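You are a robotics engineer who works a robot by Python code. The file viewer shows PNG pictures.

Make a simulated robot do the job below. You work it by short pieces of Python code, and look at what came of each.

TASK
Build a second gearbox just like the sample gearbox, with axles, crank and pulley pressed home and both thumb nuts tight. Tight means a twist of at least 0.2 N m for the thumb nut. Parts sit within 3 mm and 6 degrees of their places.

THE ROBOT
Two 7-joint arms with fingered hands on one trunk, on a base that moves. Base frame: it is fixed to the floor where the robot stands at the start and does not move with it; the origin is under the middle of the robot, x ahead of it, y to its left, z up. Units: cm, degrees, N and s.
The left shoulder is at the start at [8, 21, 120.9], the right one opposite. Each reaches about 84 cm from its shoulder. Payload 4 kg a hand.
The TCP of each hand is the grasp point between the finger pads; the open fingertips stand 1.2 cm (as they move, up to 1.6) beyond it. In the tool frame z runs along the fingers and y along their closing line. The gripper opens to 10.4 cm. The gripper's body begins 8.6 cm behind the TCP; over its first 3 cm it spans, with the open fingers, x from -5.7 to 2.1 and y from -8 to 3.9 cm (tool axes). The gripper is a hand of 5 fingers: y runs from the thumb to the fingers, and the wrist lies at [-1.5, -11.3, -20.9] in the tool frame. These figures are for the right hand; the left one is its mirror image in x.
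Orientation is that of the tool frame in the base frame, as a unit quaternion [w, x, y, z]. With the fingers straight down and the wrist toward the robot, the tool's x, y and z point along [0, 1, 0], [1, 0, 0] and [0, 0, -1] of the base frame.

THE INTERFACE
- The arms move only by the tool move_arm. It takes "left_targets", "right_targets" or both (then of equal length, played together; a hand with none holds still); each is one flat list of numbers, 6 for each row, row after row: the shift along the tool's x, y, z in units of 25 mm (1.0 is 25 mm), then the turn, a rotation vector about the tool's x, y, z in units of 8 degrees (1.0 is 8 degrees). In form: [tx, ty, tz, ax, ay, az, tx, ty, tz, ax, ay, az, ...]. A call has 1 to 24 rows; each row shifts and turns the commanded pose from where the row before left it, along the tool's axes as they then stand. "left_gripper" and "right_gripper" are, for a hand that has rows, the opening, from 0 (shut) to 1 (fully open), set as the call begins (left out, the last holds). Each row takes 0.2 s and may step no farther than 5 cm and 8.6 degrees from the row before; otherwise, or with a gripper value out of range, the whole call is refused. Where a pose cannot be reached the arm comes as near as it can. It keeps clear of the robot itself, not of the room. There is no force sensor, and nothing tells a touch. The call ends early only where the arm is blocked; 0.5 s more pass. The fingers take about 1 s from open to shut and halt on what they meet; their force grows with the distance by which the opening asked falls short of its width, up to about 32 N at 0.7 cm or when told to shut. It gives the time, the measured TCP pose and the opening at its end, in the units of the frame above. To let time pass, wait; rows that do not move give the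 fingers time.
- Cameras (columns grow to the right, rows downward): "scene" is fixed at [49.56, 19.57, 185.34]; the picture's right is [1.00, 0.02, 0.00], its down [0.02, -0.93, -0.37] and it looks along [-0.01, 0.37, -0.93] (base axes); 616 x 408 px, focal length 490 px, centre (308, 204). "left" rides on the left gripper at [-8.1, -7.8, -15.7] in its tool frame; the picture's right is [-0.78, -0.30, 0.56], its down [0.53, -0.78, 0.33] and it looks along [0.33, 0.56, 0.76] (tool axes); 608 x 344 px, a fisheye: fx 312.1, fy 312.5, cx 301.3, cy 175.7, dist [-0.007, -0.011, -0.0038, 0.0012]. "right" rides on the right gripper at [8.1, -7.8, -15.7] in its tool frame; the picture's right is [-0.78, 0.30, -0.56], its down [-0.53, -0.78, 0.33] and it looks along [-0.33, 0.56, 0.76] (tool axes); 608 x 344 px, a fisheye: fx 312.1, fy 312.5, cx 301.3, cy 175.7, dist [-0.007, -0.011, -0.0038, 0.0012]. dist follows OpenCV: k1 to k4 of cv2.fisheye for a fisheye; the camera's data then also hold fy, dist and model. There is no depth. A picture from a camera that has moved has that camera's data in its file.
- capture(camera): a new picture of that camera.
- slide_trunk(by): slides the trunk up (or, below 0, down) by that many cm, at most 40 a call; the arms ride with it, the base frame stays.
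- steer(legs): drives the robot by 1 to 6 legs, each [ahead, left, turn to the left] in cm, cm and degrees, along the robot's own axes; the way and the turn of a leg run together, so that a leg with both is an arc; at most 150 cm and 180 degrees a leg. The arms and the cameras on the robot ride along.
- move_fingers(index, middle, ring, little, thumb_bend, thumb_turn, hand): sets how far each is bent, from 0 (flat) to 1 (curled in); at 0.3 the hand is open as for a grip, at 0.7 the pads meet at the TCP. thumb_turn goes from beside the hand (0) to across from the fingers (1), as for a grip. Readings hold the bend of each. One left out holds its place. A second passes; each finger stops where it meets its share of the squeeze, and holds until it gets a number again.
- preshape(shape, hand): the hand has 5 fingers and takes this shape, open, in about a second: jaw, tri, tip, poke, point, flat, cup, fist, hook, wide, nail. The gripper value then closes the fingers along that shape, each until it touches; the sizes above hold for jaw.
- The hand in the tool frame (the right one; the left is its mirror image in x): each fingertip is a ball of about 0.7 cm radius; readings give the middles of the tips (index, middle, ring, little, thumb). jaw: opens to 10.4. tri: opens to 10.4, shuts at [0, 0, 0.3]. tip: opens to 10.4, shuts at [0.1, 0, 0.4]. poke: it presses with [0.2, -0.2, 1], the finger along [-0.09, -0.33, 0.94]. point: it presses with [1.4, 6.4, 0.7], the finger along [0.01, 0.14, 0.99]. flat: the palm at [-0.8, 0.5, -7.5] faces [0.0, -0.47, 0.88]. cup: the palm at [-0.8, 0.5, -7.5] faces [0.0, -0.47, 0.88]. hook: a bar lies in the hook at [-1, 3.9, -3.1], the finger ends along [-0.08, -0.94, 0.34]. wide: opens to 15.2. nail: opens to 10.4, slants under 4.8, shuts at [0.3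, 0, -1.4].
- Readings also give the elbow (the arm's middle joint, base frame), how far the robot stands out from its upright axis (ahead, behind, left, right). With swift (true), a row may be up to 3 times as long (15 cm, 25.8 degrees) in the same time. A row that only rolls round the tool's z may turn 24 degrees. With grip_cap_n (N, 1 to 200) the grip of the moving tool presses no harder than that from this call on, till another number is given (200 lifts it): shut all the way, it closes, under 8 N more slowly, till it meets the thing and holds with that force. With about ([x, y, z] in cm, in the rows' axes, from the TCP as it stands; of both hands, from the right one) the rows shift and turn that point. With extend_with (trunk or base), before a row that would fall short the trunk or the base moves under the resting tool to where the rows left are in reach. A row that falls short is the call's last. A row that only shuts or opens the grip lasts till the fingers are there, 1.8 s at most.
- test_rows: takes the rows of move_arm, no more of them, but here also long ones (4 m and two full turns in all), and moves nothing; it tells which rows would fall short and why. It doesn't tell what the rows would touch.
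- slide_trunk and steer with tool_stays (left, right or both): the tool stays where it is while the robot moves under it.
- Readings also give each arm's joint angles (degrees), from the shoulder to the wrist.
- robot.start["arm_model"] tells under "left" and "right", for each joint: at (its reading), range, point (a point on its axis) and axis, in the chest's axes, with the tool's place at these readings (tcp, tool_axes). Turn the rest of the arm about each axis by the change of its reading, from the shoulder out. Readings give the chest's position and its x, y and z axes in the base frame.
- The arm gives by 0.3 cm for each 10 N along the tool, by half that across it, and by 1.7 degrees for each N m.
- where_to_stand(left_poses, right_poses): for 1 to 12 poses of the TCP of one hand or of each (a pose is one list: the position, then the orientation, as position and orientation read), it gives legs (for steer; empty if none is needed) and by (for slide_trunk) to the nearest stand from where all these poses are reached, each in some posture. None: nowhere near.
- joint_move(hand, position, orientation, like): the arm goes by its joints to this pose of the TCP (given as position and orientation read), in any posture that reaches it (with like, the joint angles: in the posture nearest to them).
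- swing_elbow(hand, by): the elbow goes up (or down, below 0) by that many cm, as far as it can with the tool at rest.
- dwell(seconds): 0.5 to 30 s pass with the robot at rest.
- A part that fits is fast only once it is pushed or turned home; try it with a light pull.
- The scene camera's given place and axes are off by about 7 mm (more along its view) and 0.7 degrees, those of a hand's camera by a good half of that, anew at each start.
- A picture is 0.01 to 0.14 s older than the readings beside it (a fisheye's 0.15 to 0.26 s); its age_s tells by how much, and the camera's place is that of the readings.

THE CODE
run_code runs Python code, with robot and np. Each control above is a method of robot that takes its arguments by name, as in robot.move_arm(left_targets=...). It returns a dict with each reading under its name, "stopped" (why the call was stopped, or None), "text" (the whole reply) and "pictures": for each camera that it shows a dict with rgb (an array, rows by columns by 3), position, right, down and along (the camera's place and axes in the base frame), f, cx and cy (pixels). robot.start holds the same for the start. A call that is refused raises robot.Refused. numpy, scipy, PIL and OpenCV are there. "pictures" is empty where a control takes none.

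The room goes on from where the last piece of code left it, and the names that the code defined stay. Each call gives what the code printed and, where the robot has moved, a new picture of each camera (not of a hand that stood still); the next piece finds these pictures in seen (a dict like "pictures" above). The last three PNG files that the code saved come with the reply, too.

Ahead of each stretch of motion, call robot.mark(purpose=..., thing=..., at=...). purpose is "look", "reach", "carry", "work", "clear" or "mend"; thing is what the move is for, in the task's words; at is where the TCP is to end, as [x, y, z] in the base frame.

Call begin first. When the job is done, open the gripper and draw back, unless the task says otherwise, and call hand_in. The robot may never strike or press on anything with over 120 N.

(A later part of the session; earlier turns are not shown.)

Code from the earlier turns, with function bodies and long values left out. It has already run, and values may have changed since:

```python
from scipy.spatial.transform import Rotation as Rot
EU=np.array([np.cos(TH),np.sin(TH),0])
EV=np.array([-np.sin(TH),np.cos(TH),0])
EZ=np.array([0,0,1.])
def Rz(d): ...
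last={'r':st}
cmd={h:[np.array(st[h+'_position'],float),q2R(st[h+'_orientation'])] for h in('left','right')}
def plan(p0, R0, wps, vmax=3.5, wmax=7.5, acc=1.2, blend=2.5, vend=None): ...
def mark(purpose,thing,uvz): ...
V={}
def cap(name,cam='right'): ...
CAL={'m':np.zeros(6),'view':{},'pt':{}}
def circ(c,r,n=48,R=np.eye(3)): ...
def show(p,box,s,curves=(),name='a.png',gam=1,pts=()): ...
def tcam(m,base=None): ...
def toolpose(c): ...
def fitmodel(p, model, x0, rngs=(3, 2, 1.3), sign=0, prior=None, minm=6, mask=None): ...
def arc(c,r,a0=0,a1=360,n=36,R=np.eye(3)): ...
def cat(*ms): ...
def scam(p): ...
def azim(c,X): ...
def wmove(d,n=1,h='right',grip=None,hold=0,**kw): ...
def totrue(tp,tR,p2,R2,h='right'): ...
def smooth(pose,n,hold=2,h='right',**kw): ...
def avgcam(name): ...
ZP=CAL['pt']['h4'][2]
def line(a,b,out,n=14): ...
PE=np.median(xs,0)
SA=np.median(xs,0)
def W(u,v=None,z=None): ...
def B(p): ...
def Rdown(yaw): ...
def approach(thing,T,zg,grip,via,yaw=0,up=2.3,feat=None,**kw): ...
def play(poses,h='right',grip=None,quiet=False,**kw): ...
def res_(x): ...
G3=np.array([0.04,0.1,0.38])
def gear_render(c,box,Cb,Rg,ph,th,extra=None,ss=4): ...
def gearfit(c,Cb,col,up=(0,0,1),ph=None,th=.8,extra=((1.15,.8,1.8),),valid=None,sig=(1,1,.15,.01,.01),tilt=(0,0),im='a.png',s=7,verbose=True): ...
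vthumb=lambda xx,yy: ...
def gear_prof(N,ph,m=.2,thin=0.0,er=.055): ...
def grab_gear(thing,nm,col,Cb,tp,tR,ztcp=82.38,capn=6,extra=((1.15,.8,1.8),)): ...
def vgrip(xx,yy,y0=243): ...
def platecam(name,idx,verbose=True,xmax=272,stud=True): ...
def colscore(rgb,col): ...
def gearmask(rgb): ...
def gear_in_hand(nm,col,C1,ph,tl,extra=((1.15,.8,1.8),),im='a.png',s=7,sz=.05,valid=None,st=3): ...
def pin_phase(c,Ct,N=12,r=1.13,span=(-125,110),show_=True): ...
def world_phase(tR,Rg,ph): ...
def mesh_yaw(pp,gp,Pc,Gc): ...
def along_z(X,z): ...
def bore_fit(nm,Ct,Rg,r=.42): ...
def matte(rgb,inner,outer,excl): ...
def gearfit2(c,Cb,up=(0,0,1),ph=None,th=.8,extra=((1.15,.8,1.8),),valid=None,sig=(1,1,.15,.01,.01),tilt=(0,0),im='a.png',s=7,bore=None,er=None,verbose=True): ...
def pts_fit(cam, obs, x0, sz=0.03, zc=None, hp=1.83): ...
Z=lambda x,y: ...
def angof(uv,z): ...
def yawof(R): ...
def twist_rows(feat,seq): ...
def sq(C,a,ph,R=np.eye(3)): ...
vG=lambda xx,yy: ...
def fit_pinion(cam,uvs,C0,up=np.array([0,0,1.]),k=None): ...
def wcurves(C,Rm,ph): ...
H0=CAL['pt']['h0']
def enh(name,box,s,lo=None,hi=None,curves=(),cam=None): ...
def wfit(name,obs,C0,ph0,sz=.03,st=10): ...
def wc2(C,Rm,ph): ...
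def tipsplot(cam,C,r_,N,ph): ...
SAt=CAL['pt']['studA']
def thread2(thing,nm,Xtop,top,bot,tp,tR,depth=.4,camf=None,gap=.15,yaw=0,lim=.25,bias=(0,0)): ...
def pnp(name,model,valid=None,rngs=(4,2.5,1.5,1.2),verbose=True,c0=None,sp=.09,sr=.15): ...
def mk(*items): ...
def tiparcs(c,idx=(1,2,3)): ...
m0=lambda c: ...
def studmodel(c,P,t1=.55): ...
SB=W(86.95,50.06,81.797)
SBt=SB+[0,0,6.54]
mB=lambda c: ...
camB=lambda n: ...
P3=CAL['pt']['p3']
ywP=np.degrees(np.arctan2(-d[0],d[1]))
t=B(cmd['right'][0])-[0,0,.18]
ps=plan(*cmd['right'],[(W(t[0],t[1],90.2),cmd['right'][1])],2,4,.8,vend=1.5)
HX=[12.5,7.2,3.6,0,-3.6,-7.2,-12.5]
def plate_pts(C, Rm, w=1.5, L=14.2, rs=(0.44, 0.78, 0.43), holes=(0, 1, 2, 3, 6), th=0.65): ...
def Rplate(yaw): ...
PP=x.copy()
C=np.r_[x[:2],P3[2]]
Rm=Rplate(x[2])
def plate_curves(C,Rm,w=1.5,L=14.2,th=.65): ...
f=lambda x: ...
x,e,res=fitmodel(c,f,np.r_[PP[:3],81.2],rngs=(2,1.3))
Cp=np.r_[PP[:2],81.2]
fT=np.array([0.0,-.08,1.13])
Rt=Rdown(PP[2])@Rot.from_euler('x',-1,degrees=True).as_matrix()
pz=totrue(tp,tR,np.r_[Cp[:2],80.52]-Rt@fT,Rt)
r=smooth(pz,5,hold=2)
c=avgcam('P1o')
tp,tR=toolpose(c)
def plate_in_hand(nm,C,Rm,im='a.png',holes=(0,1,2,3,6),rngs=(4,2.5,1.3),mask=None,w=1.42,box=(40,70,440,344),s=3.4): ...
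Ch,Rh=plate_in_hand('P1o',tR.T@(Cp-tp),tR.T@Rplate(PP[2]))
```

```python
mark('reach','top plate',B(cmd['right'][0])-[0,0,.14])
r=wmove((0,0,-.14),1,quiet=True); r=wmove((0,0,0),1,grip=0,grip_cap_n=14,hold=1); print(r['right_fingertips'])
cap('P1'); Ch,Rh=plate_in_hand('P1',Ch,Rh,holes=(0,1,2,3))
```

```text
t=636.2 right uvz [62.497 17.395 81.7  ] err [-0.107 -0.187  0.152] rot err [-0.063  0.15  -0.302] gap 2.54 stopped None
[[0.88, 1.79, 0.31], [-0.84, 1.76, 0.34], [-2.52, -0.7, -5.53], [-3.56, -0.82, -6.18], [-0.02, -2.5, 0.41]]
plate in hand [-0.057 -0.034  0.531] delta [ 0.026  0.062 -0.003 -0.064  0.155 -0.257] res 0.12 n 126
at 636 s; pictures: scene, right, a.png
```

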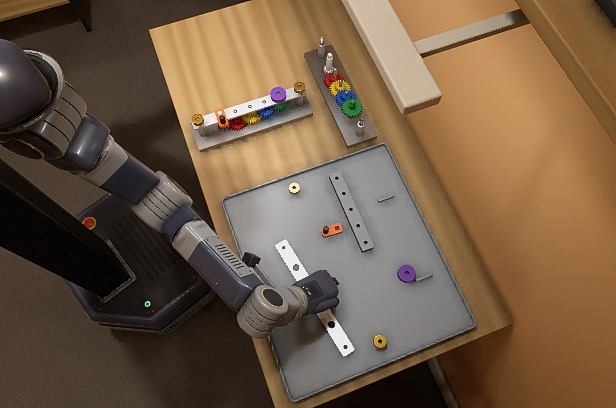

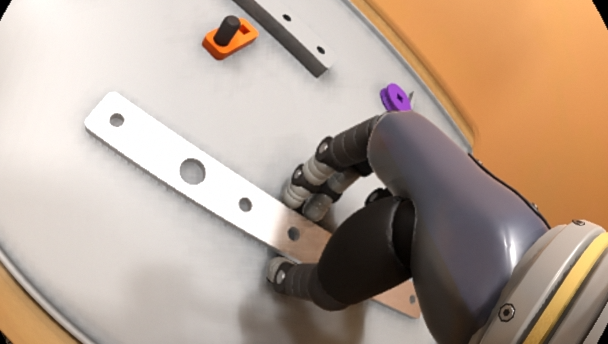

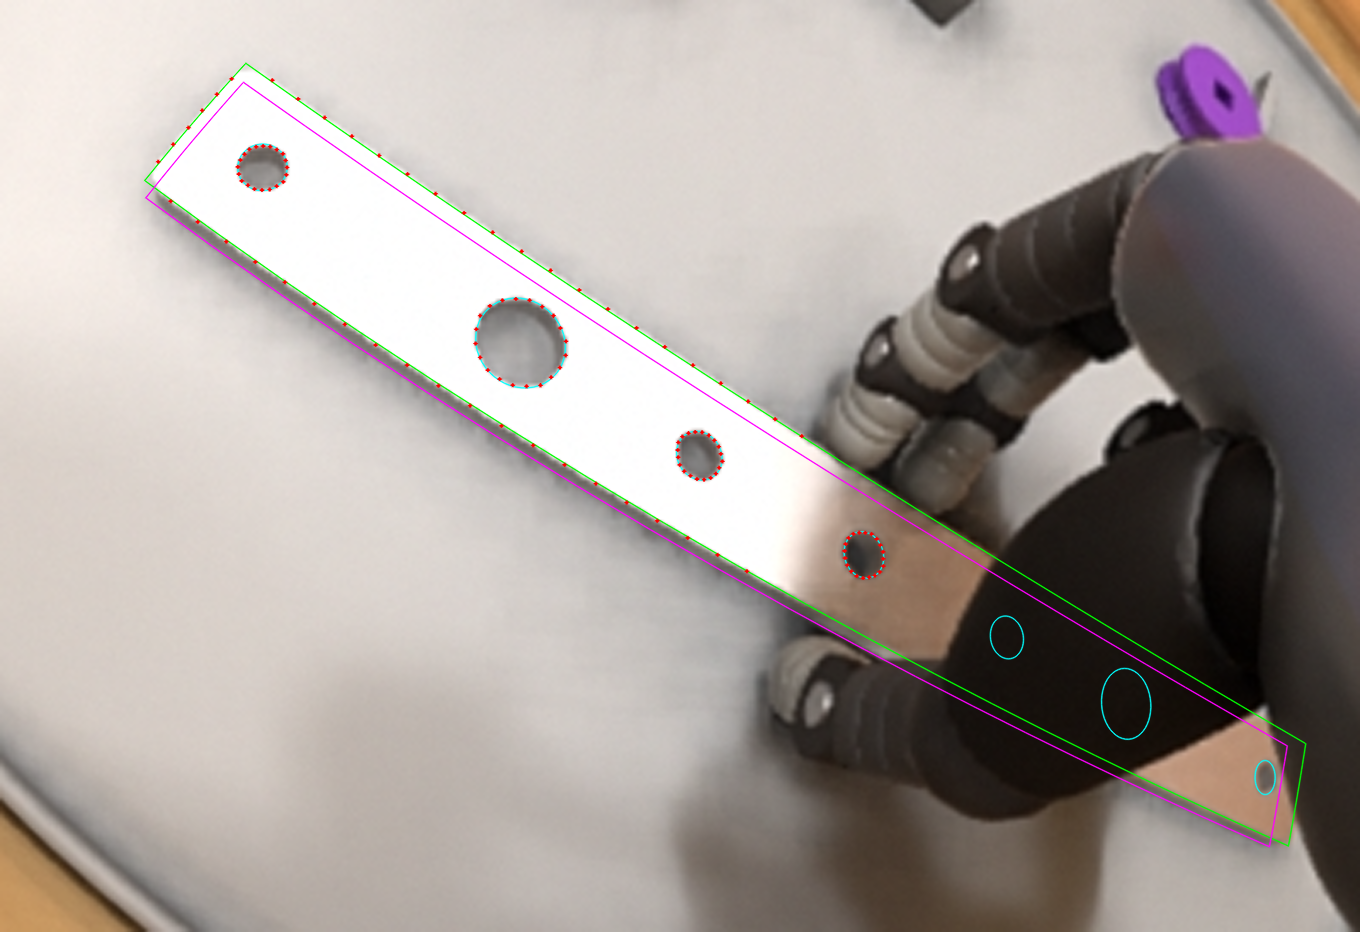

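```python
r=wmove((0,0,.1),1,grip=0,grip_cap_n=14,hold=2); print(r['right_fingertips'])
cap('P2'); Ch,Rh=plate_in_hand('P2',Ch,Rh,holes=(0,1,2,3),box=(230,160,350,300),s=7)
print(r['text'])
```

```text
t=637.1 right uvz [62.549 17.417 81.74 ] err [-0.055 -0.165  0.092] rot err [ 0.009  0.061 -0.201] gap 2.18 stopped None
[[0.81, 1.63, 0.27], [-0.88, 1.56, 0.38], [-2.49, -0.71, -5.85], [-3.65, -0.69, -6.43], [-0.07, -2.1, 0.31]]
plate in hand [-0.098 -0.323  0.579] delta [-0.041 -0.289  0.048  0.254  0.02   0.695] res 0.11 n 126
time_s: 637.1
left_position: [-4.67, 118.49, 109.26]
left_orientation: [0.0, 0.412, 0.911, -0.001]
left_finger_gap: 10.36
left_shape: jaw
left_bend: [0.3, 0.3, 0.3, 0.3, 0.3, 0.97]
left_fingertips: [[-0.51, 5.81, 0.28], [1.09, 5.94, 0.41], [2.79, 5.98, 0.03], [4.3, 5.63, -1.89], [-0.04, -5.9, 0.2]]
left_joint angles: [85.5, 50.2, -48.1, 120.5, 59.1, -103.3, 4.3]
left_elbow: [-30.68, 102.9, 106.69]
right_position: [51.47, 39.58, 81.74]
right_orientation: [0.005, 0.48, 0.877, 0.005]
right_finger_gap: 2.18
right_shape: tri
right_bend: [0.63, 0.64, 0.98, 0.99, 0.6, 1.0]
right_fingertips: [[0.81, 1.63, 0.27], [-0.88, 1.56, 0.38], [-2.49, -0.71, -5.85], [-3.65, -0.69, -6.43], [-0.07, -2.1, 0.31]]
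right_joint angles: [55.1, 22.1, 31.8, 75.1, 25.4, -85.2, -77.4]
right_elbow: [21.39, 53.23, 98.5]
right joints allow a turn about the tool's z of: [230.0, -120.0]
trunk travel left (down, up): [-64.4, 19.6]
robot x, y, heading: [-8.19, 65.15, 40.9]
stands out: [45.6, 27.0, 50.5, 64.9]
chest position: [-8.11, 65.18, 126.94]
chest axes: [[0.7514, 0.6598, -0.0011], [-0.6598, 0.7514, -0.0003], [0.0006, 0.0009, 1.0]]
at 637 s; pictures: scene, a.png
```

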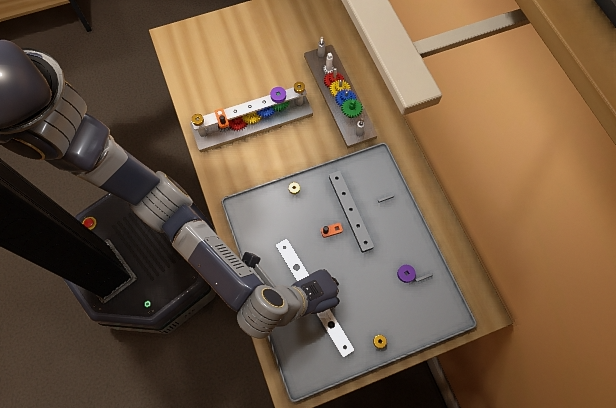

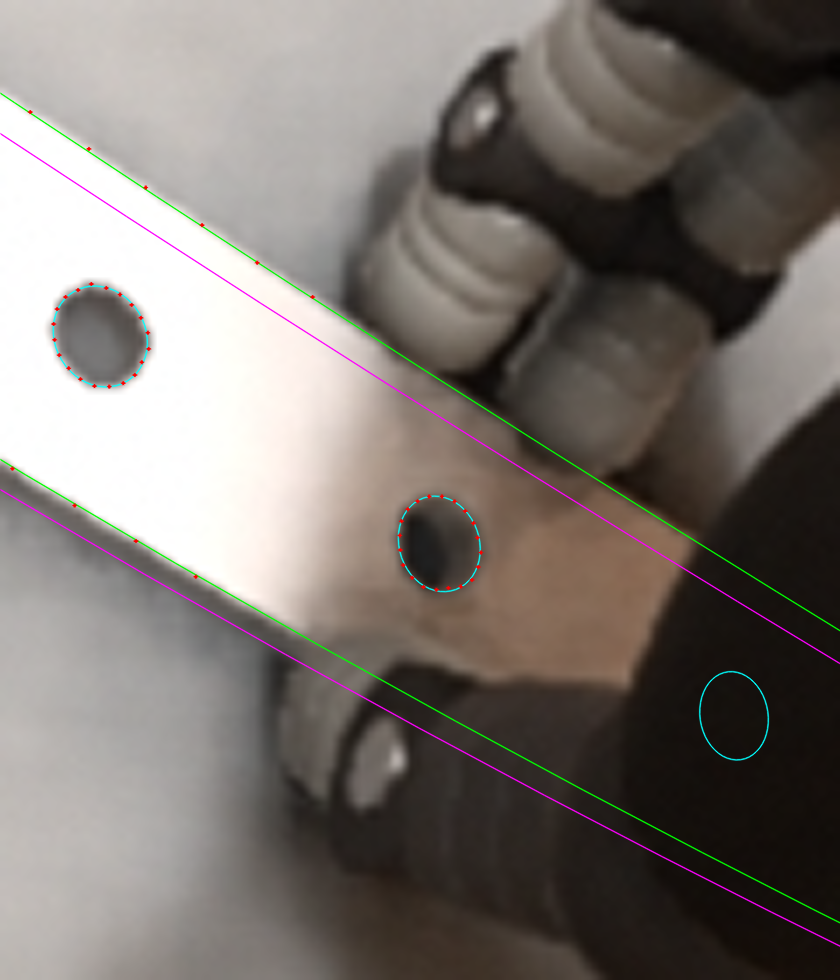

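```python
mark('carry','top plate',B(cmd['right'][0])+[0,0,.8])
r=smooth((cmd['right'][0]+[0,0,.8],cmd['right'][1]),4,hold=2); print(r['right_fingertips'])
cap('P3'); Ch,Rh=plate_in_hand('P3',Ch,Rh,holes=(0,1,2,3))
```

```text
t=638.8 right uvz [62.484 17.497 82.3  ] err [-0.119 -0.085 -0.148] rot err [ 0.082 -0.028 -0.201] gap 1.68 stopped None
[[0.67, 0.83, 0.22], [-0.93, 1.55, 0.5], [-2.45, -0.49, -6.43], [-3.72, -0.61, -6.88], [0.12, -1.42, 0.17]]
plate in hand [-0.018 -0.182  0.876] delta [ 0.079  0.141  0.297  2.771 -1.422  0.426] res 0.12 n 124
at 639 s; pictures: scene, right, a.png
```

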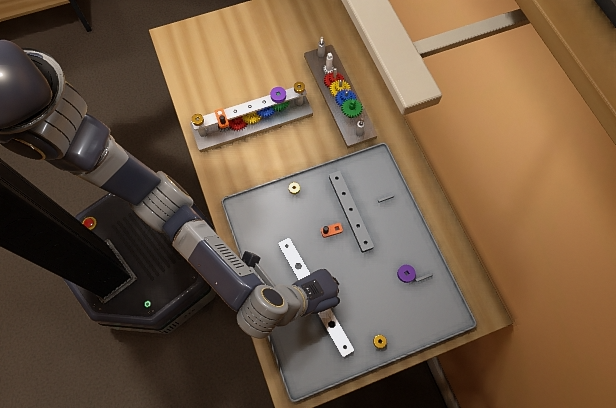

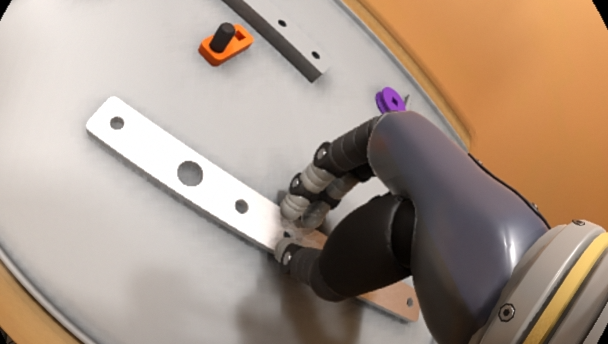

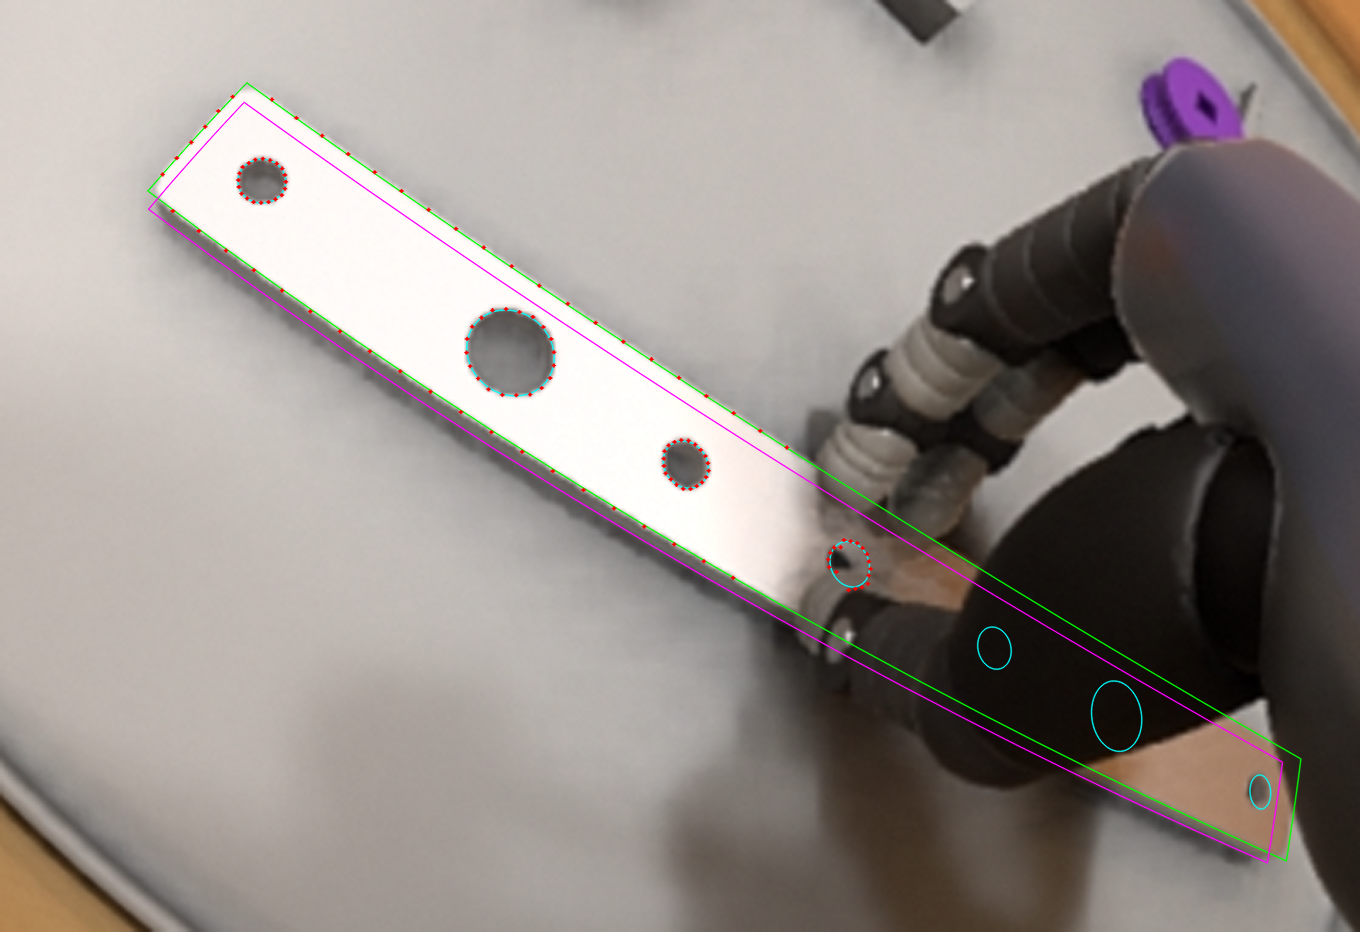

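```python
t=B(cmd['right'][0]); mark('mend','top plate',t+[0,0,.6])
r=wmove((0,0,-.2),1,quiet=True); r=wmove((0,0,0),1,grip=0.42,quiet=True); r=wmove((0,0,.8),2,quiet=True)
r=robot.preshape(shape='nail',hand='right'); last['r']=r; print(r['right_fingertips'],r['right_finger_gap'])
r=wmove((0,0,0),1,grip=0.385,hold=2); print(r['right_fingertips'])
cap('P4'); c=avgcam('P4'); tp,tR=toolpose(c)
Ch,Rh=plate_in_hand('P4',tR.T@(Cp+W(-.15,0,0)-tp),tR.T@Rplate(PP[2]),holes=(0,1,2,3),rngs=(6,4,2.5,1.3)); print(B(tp+tR@Ch),B(tR@Rh[:,0]))
```

```text
[[0.17, 5.89, 0.23], [-0.93, -0.32, -4.58], [-2.5, -0.75, -5.61], [-3.53, -0.73, -6.22], [0.0, -5.92, 0.12]] 9.23
t=644.2 right uvz [62.618 17.562 82.89 ] err [ 0.015 -0.02  -0.158] rot err [ 0.082 -0.028 -0.201] gap 4.1 stopped None
[[0.04, 2.68, -1.26], [-0.9, -0.38, -4.68], [-2.46, -0.74, -5.47], [-3.53, -0.73, -6.22], [0.09, -2.79, -1.49]]
plate in hand [-0.038 -0.156  1.849] delta [ 0.004  0.11   0.095 -0.514  0.212  1.094] res 0.11 n 126
[62.486 17.474 81.107] [-0.165  0.986  0.004]
at 644 s; pictures: scene, right, a.png
```

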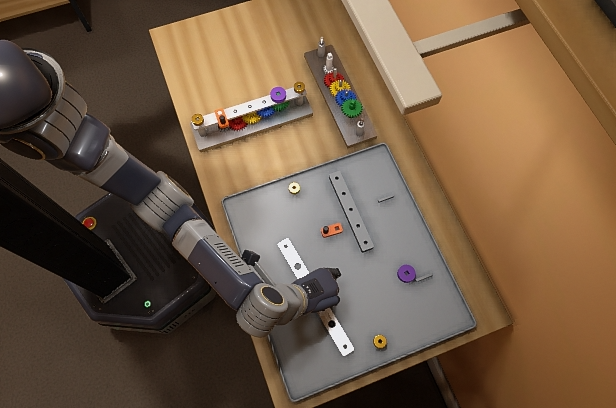

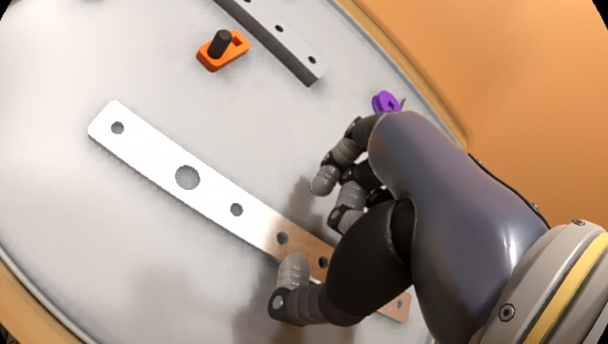

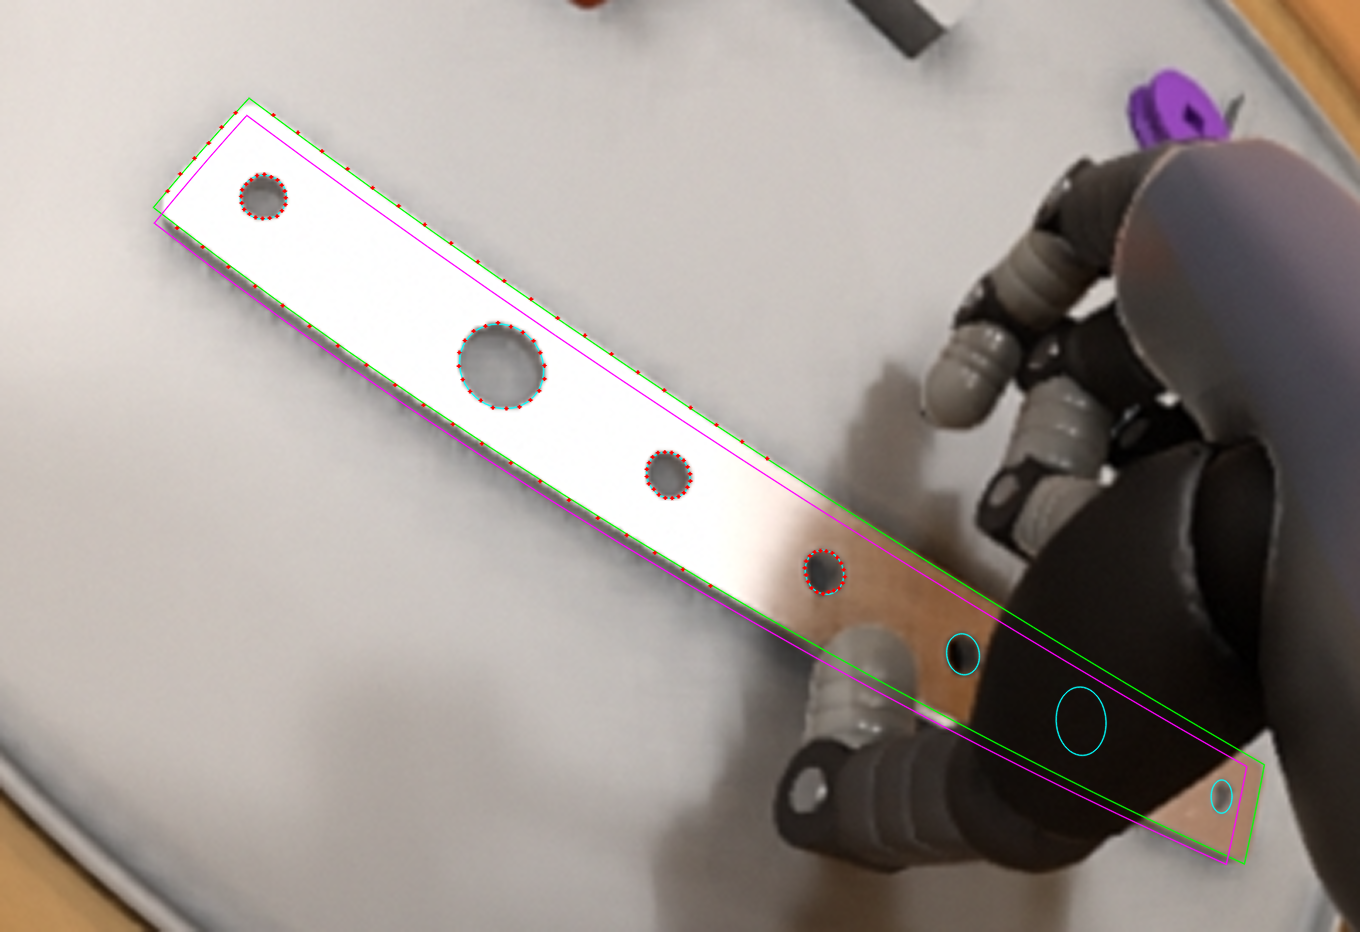

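```python
Cp=tp+tR@Ch; d=B(tR@Rh[:,0]); ywP=np.degrees(np.arctan2(-d[0],d[1])); print(ywP)
Rt=Rdown(ywP)@Rot.from_euler('x',-1,degrees=True).as_matrix()
pz=totrue(tp,tR,Cp-Rt@np.array([.1,-.05,-1.27]),Rt); mark('reach','top plate',B(pz[0])); r=smooth(pz,5,hold=2); print(r['right_fingertips'])
cap('P5o'); Ch,Rh=plate_in_hand('P5o',np.array([.1,-.05,-1.27]),Rt.T@Rplate(ywP),holes=(0,1,2,3),rngs=(5,4,2.5,1.3)); print(Rh)
```

```text
9.524431279816746
t=645.8 right uvz [62.491 17.246 79.9  ] err [-0.083 -0.178 -0.028] rot err [ 0.211  0.066 -0.111] gap 4.1 stopped None
[[0.04, 2.68, -1.26], [-0.9, -0.38, -4.68], [-2.46, -0.74, -5.47], [-3.53, -0.73, -6.22], [0.09, -2.79, -1.49]]
plate in hand [ 0.11   0.01  -1.293] delta [ 0.01   0.06  -0.023 -0.945  0.103  0.08 ] res 0.17 n 126
[[ 1.     0.001 -0.002]
 [ 0.001 -1.     0.001]
 [-0.002 -0.001 -1.   ]]
at 646 s; pictures: scene, right, a.png
```

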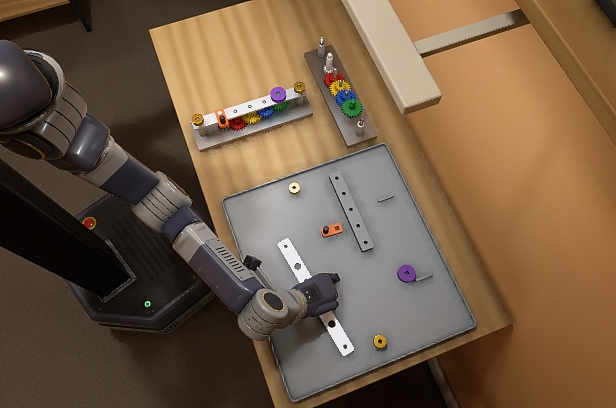

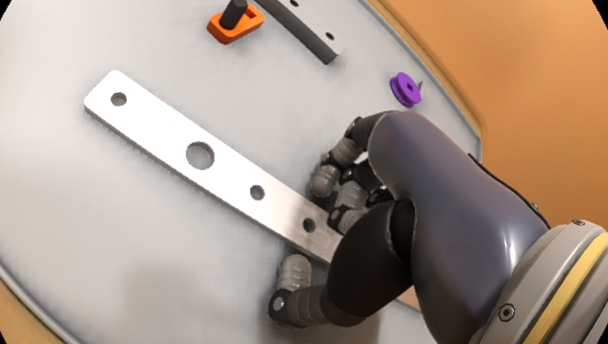

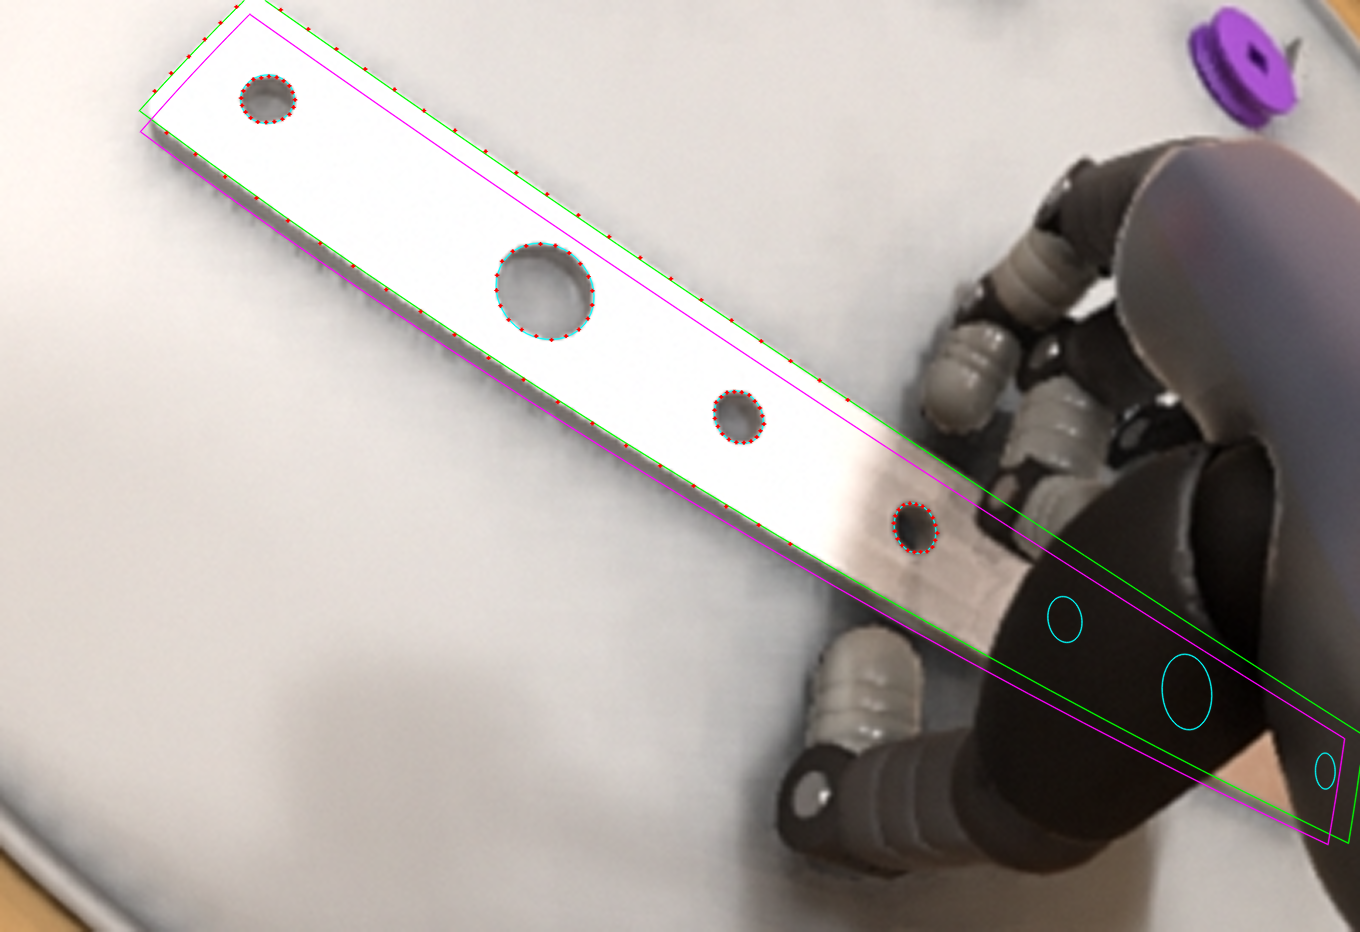

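```python
mark('reach','top plate',B(cmd['right'][0])-[0,0,.18])
r=wmove((0,0,-.18),1,quiet=True); r=wmove((0,0,0),1,grip=0,grip_cap_n=8,hold=3); print(r['right_fingertips'])
cap('P5'); Ch,Rh=plate_in_hand('P5',Ch,Rh,holes=(0,1,2,3),box=(250,150,370,320),s=6)
```

```text
t=648.0 right uvz [62.471 17.438 79.74 ] err [-0.103  0.013 -0.008] rot err [ 0.122 -0.006 -0.112] gap 2.34 stopped None
[[0.36, 1.88, -1.38], [-0.9, -0.45, -5.2], [-2.47, -0.7, -5.98], [-3.61, -0.8, -6.64], [0.18, -1.95, -1.45]]
plate in hand [ 0.065 -0.058 -1.462] delta [-0.045 -0.068 -0.168  0.651 -0.231  0.128] res 0.13 n 126
at 648 s; pictures: scene, right, a.png
```

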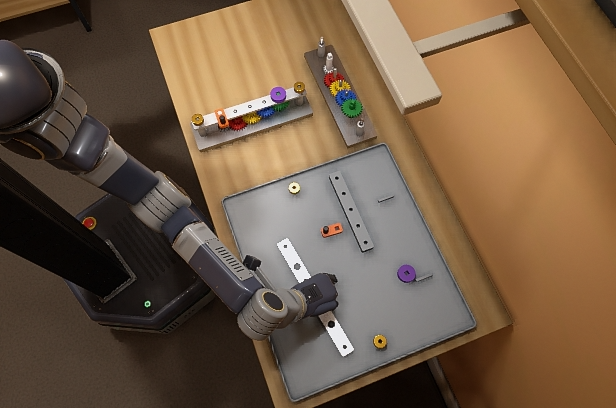

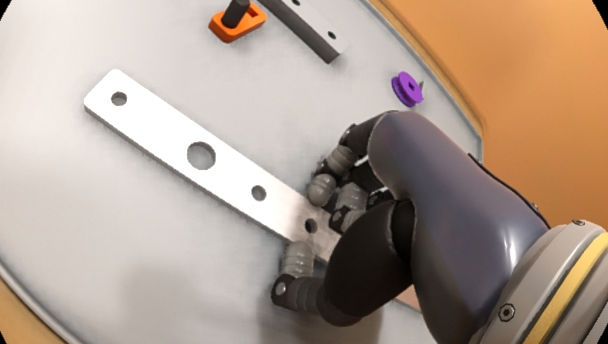

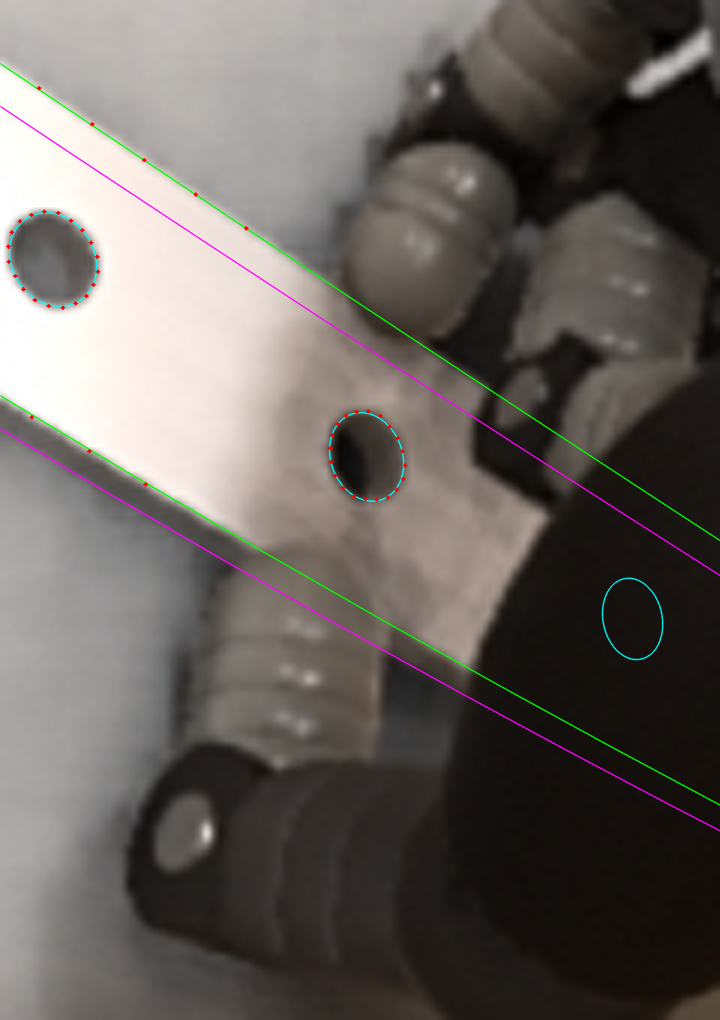

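```python
mark('carry','top plate',B(cmd['right'][0])+[0,0,1.1])
r=smooth((cmd['right'][0]+[0,0,1.1],cmd['right'][1]),4,hold=2); print(r['right_fingertips'])
cap('P6'); Ch,Rh=plate_in_hand('P6',Ch,Rh,holes=(0,1,2,3),rngs=(8,5,2.5,1.3),box=(40,40,440,344),s=3.2); print(Rh)
```

```text
t=649.4 right uvz [62.623 17.387 80.75 ] err [ 0.049 -0.037 -0.098] rot err [ 0.122 -0.006 -0.112] gap 2.29 stopped None
[[0.26, 1.9, -1.41], [-0.88, -0.31, -5.94], [-2.48, -0.41, -6.5], [-3.68, -0.6, -7.0], [0.34, -2.06, -1.49]]
plate in hand [ 0.081 -0.058 -1.289] delta [ 0.016 -0.     0.172 -1.515 -1.371  0.328] res 0.13 n 126
[[ 1.     0.009  0.026]
 [ 0.01  -1.    -0.014]
 [ 0.026  0.014 -1.   ]]
at 649 s; pictures: scene, right, a.png
```

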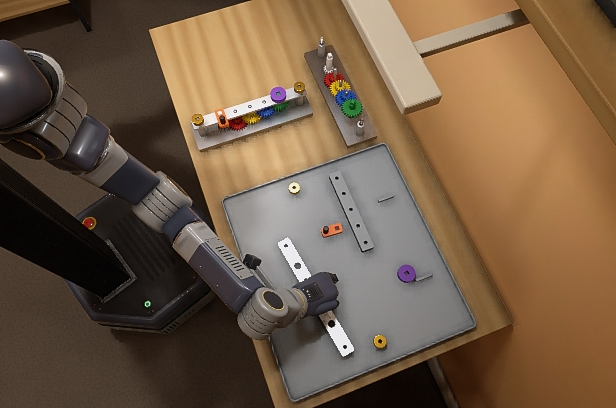

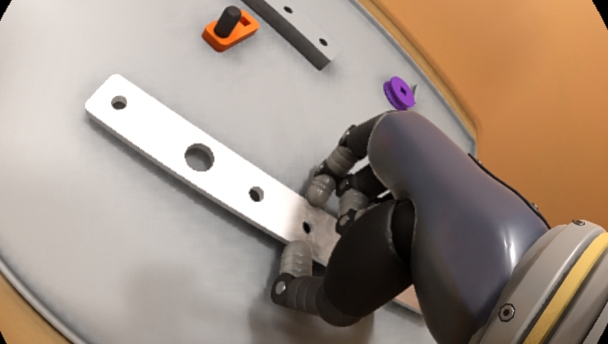

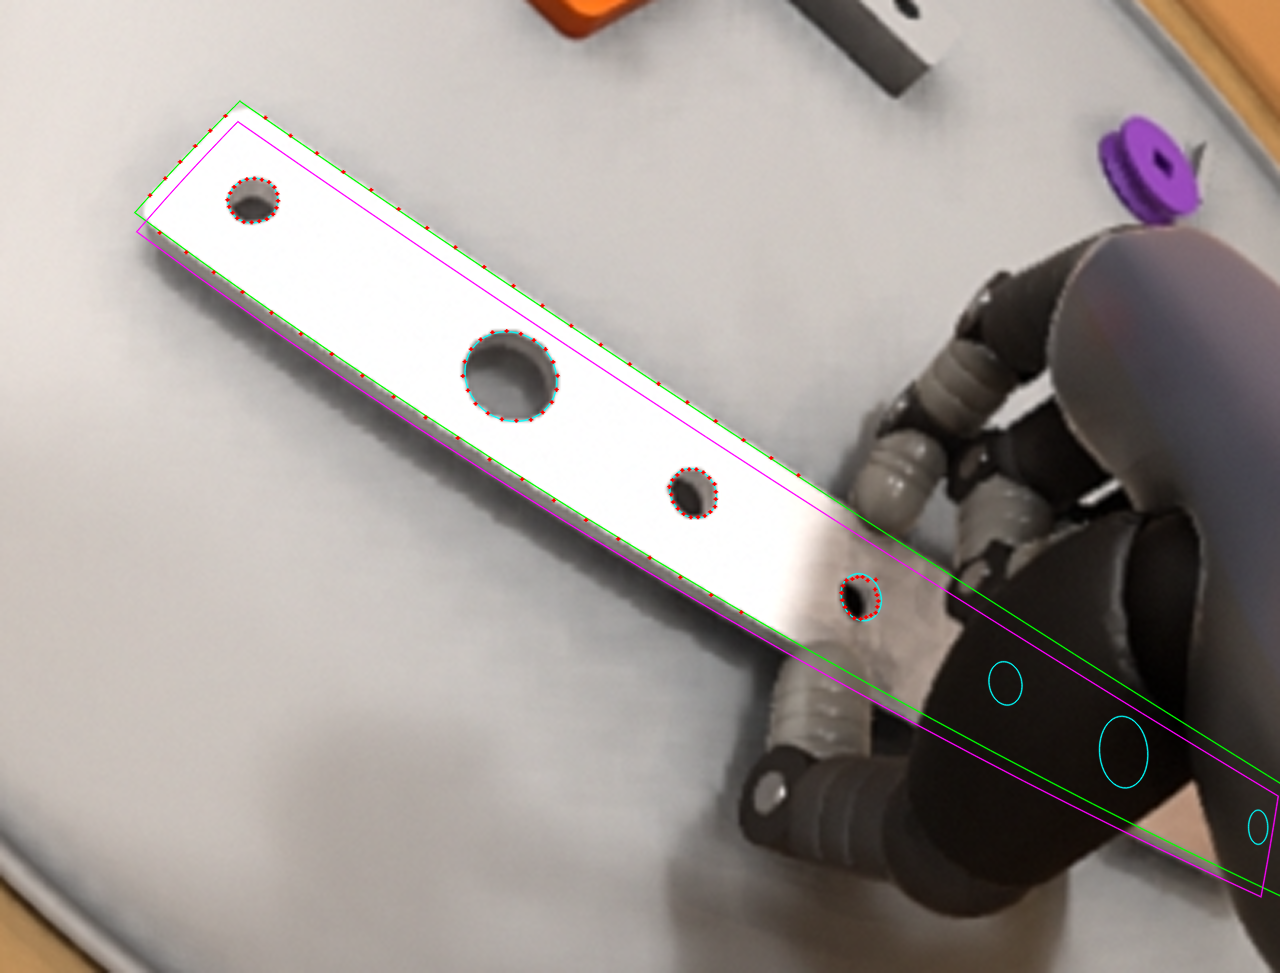

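```python
mark('carry','top plate',B(cmd['right'][0])+[0,0,2.5])
r=smooth((cmd['right'][0]+[0,0,2.5],cmd['right'][1]),6,hold=1); print(r['right_fingertips'])
cap('P7'); Ch,Rh=plate_in_hand('P7',Ch,Rh,holes=(0,1,2,3),rngs=(8,5,2.5,1.3),box=(40,40,440,344),s=3.2); print(Rh)
```

```text
t=651.0 right uvz [62.456 17.347 83.39 ] err [-0.118 -0.078  0.042] rot err [ 0.122 -0.006 -0.112] gap 2.29 stopped None
[[0.26, 1.9, -1.41], [-0.88, -0.31, -5.94], [-2.48, -0.41, -6.5], [-3.68, -0.6, -7.0], [0.34, -2.06, -1.49]]
plate in hand [ 0.096 -0.124 -1.408] delta [ 0.015 -0.065 -0.119 -0.226 -0.698  0.328] res 0.16 n 126
[[ 0.999  0.015  0.038]
 [ 0.016 -1.    -0.018]
 [ 0.038  0.018 -0.999]]
at 651 s; pictures: scene, right, a.png
```

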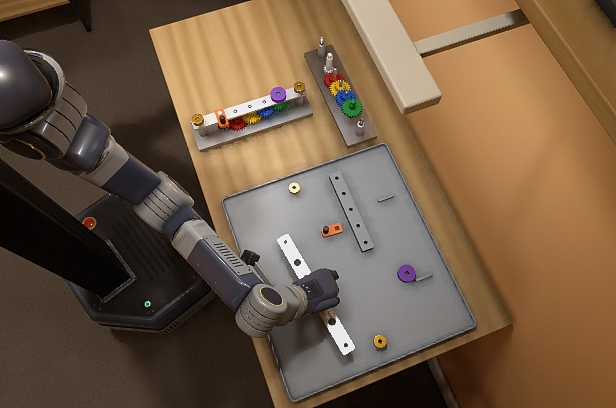

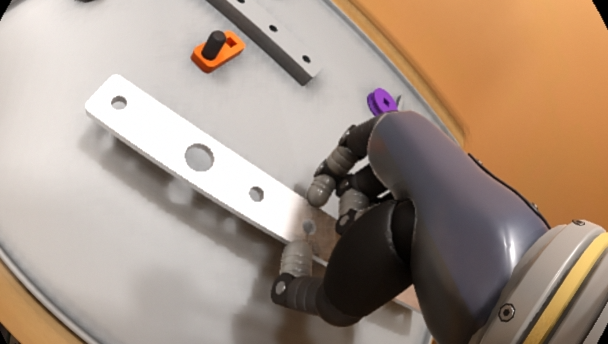

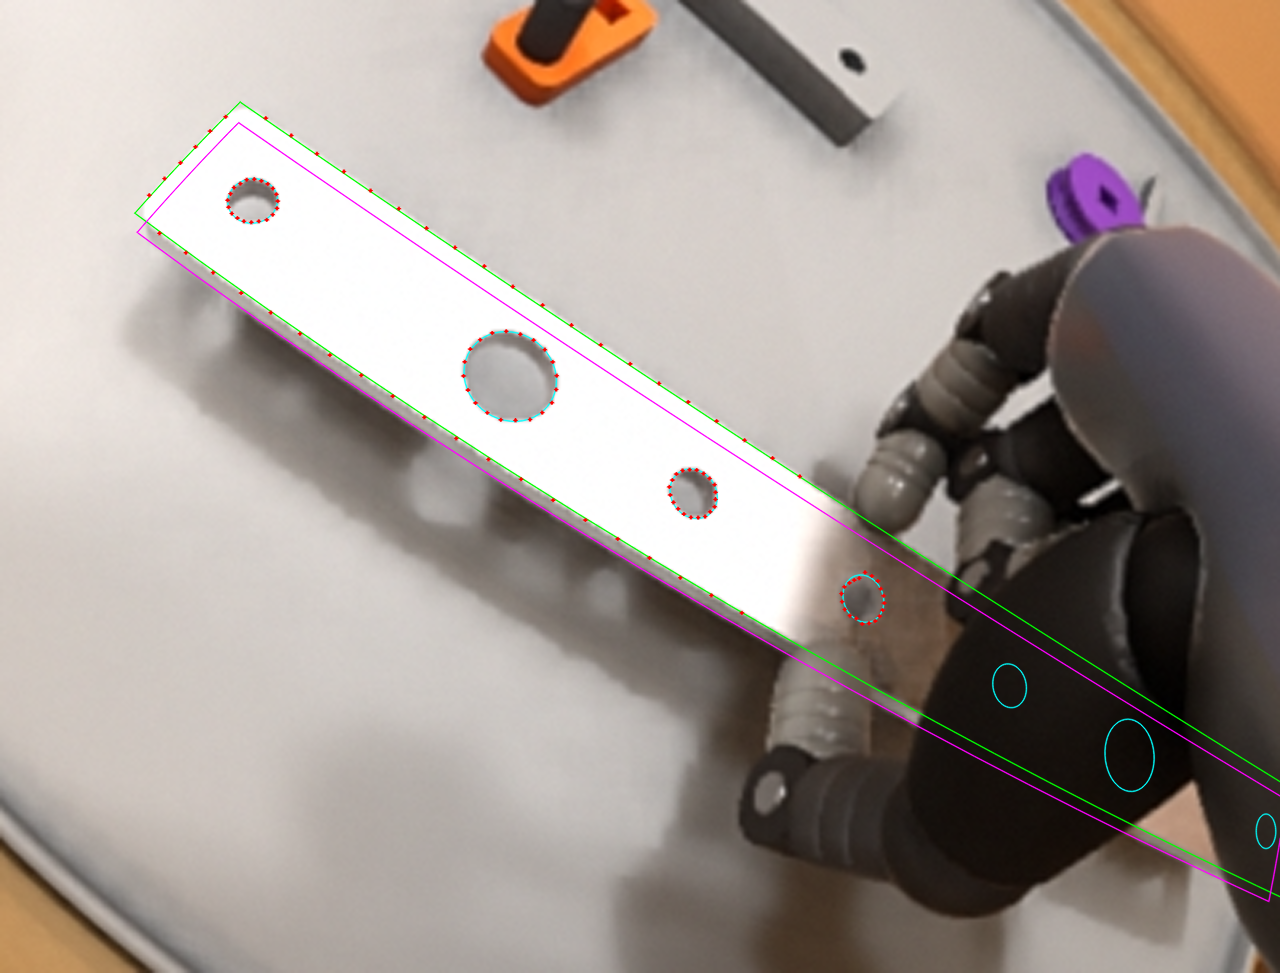

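```python
d=B(SAt-SBt); ywG=np.degrees(np.arctan2(-d[0],d[1])); Cg=(SAt+SBt)/2; print(ywG,B(Cg))
Ch=np.array([.09,-.08,-1.33]); yh=np.degrees(np.arctan2(Rh[1,0],Rh[0,0]))
Rt=Rdown(ywG+.7)@Rot.from_euler('x',-1,degrees=True).as_matrix()
e=B(Cg+[0,0,.6+.4+.8]-Rt@Ch)+[-.17,.2,-.1]; print(e)
mark('carry','top plate',e)
ps=plan(*cmd['right'],[(W(64,19,87),Rdown(9)),(W(82,38,90.8),Rdown(3)),(W(e[0]-.3,54,90.8),Rt),(W(e[0],e[1],e[2]+1.2),Rt),(W(*e),Rt)],2.4,3,.5,3.0,vend=.25)
r=play(ps+[ps[-1]]*2); print(r['right_fingertips'])
cap('P8'); C8,R8=plate_in_hand('P8',Ch,Rh,holes=(0,1,2),rngs=(8,5,2.5,1.3),box=(40,40,440,344),s=3.2)
```

```text
0.34192922943212967 [86.875 62.575 88.336]
[86.81  62.687 88.708]
t=658.5 right uvz [86.975 62.338 88.89 ] err [ 0.165 -0.349  0.182] rot err [ 0.125 -0.015 -0.198] gap 2.3 stopped None
[[0.26, 1.9, -1.41], [-0.88, -0.31, -5.94], [-2.48, -0.41, -6.5], [-3.68, -0.6, -7.0], [0.34, -2.06, -1.49]]
plate in hand [ 0.093 -0.082 -1.321] delta [ 0.003 -0.002  0.009  0.987 -2.227 -0.079] res 0.15 n 106
at 659 s; pictures: scene, right, a.png
```

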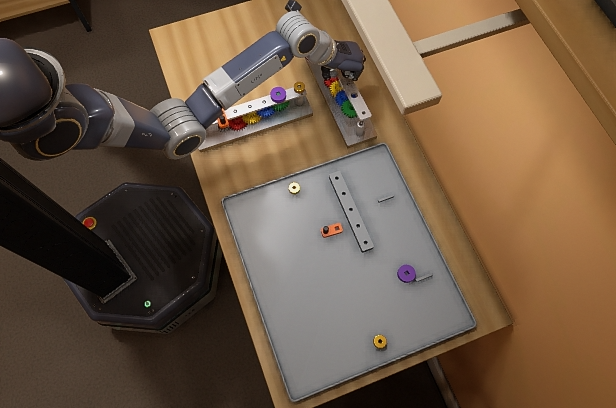

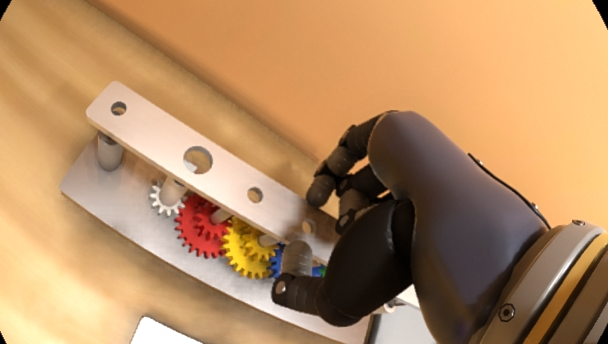

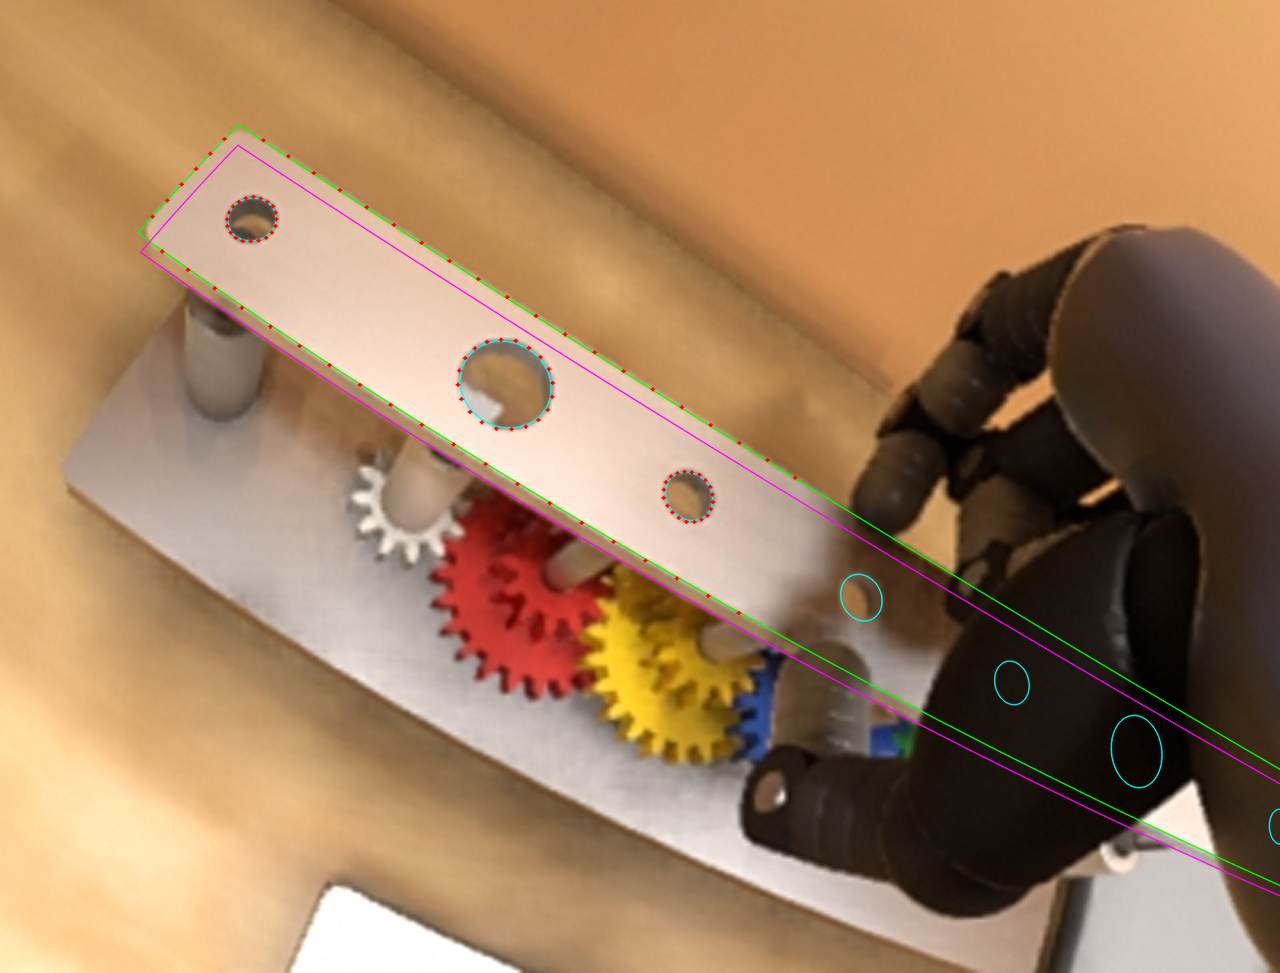

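```python
def mG(c):
    x=PE; azA=azim(c,SA)
    return mk((line(W(x[0],57,ZP),W(x[1],76.3,ZP),-EU,24),.5,0),(line(W(83.5,x[4],ZP),W(85.8,x[5],ZP),EV,8),.6,0),
              (line(W(82.92,48.5,ZP),W(x[0],56.5,ZP),-EU,8),.4,0),(line(W(83.3,47.72,ZP),W(85.5,47.72,ZP),-EV,5),.3,0),(arc(SA,.88,azA-80,azA+80,10),.3,0))
c=pnp('P8',mG); tp,tR=toolpose(c)
def plate_w(c,C,Rm):
    t_,R_=toolpose(c); Cw=t_+R_@C; Rw=R_@Rm
    for nm_,i,T_ in (('A',0,SAt),('B',6,SBt)): print(nm_,'hole bottom - stud top',B(Cw+Rw@[HX[i],0,-.6]-T_))
    d=B(Rw[:,0]); print('yaw err %.2f pitch(A down) %.2f roll %.2f'%(np.degrees(np.arctan2(-d[0],d[1]))-ywG,-np.degrees(np.arcsin(d[2])),np.degrees(np.arcsin(Rw[2,1])))); return Cw,Rw
Cw,Rw=plate_w(c,C8,R8)
show(c,(50,70,440,344),3.4,[circ(SAt,.39),circ(SA,.88),circ(SBt,.39),circ(SB+[0,0,4.39],.88),sq(H0+[0,0,6.3],.9,20)]+[(k[0],3) for k in plate_curves(Cw,Rw,1.4,14,.6)[:1]],name='a.png',pts=CAL['e'])
sp=scam(robot.capture(camera='scene')['pictures']['scene'])
show(sp,(335,75,385,145),14,plate_curves(Cw,Rw,1.4,14,.6)+[(circ(SBt,.39),3),(circ(SB,.88),3)],name='b.png')
```

```text
pnp P8 [ 0.001  0.051 -0.062 -0.054 -0.01  -0.053] med 0.11 n 49
A hole bottom - stud top [ 0.05  -0.257  0.386]
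B hole bottom - stud top [-0.117 -0.153  2.295]
yaw err -0.38 pitch(A down) 4.38 roll -1.12
at 659 s; pictures: a.png, b.png
```

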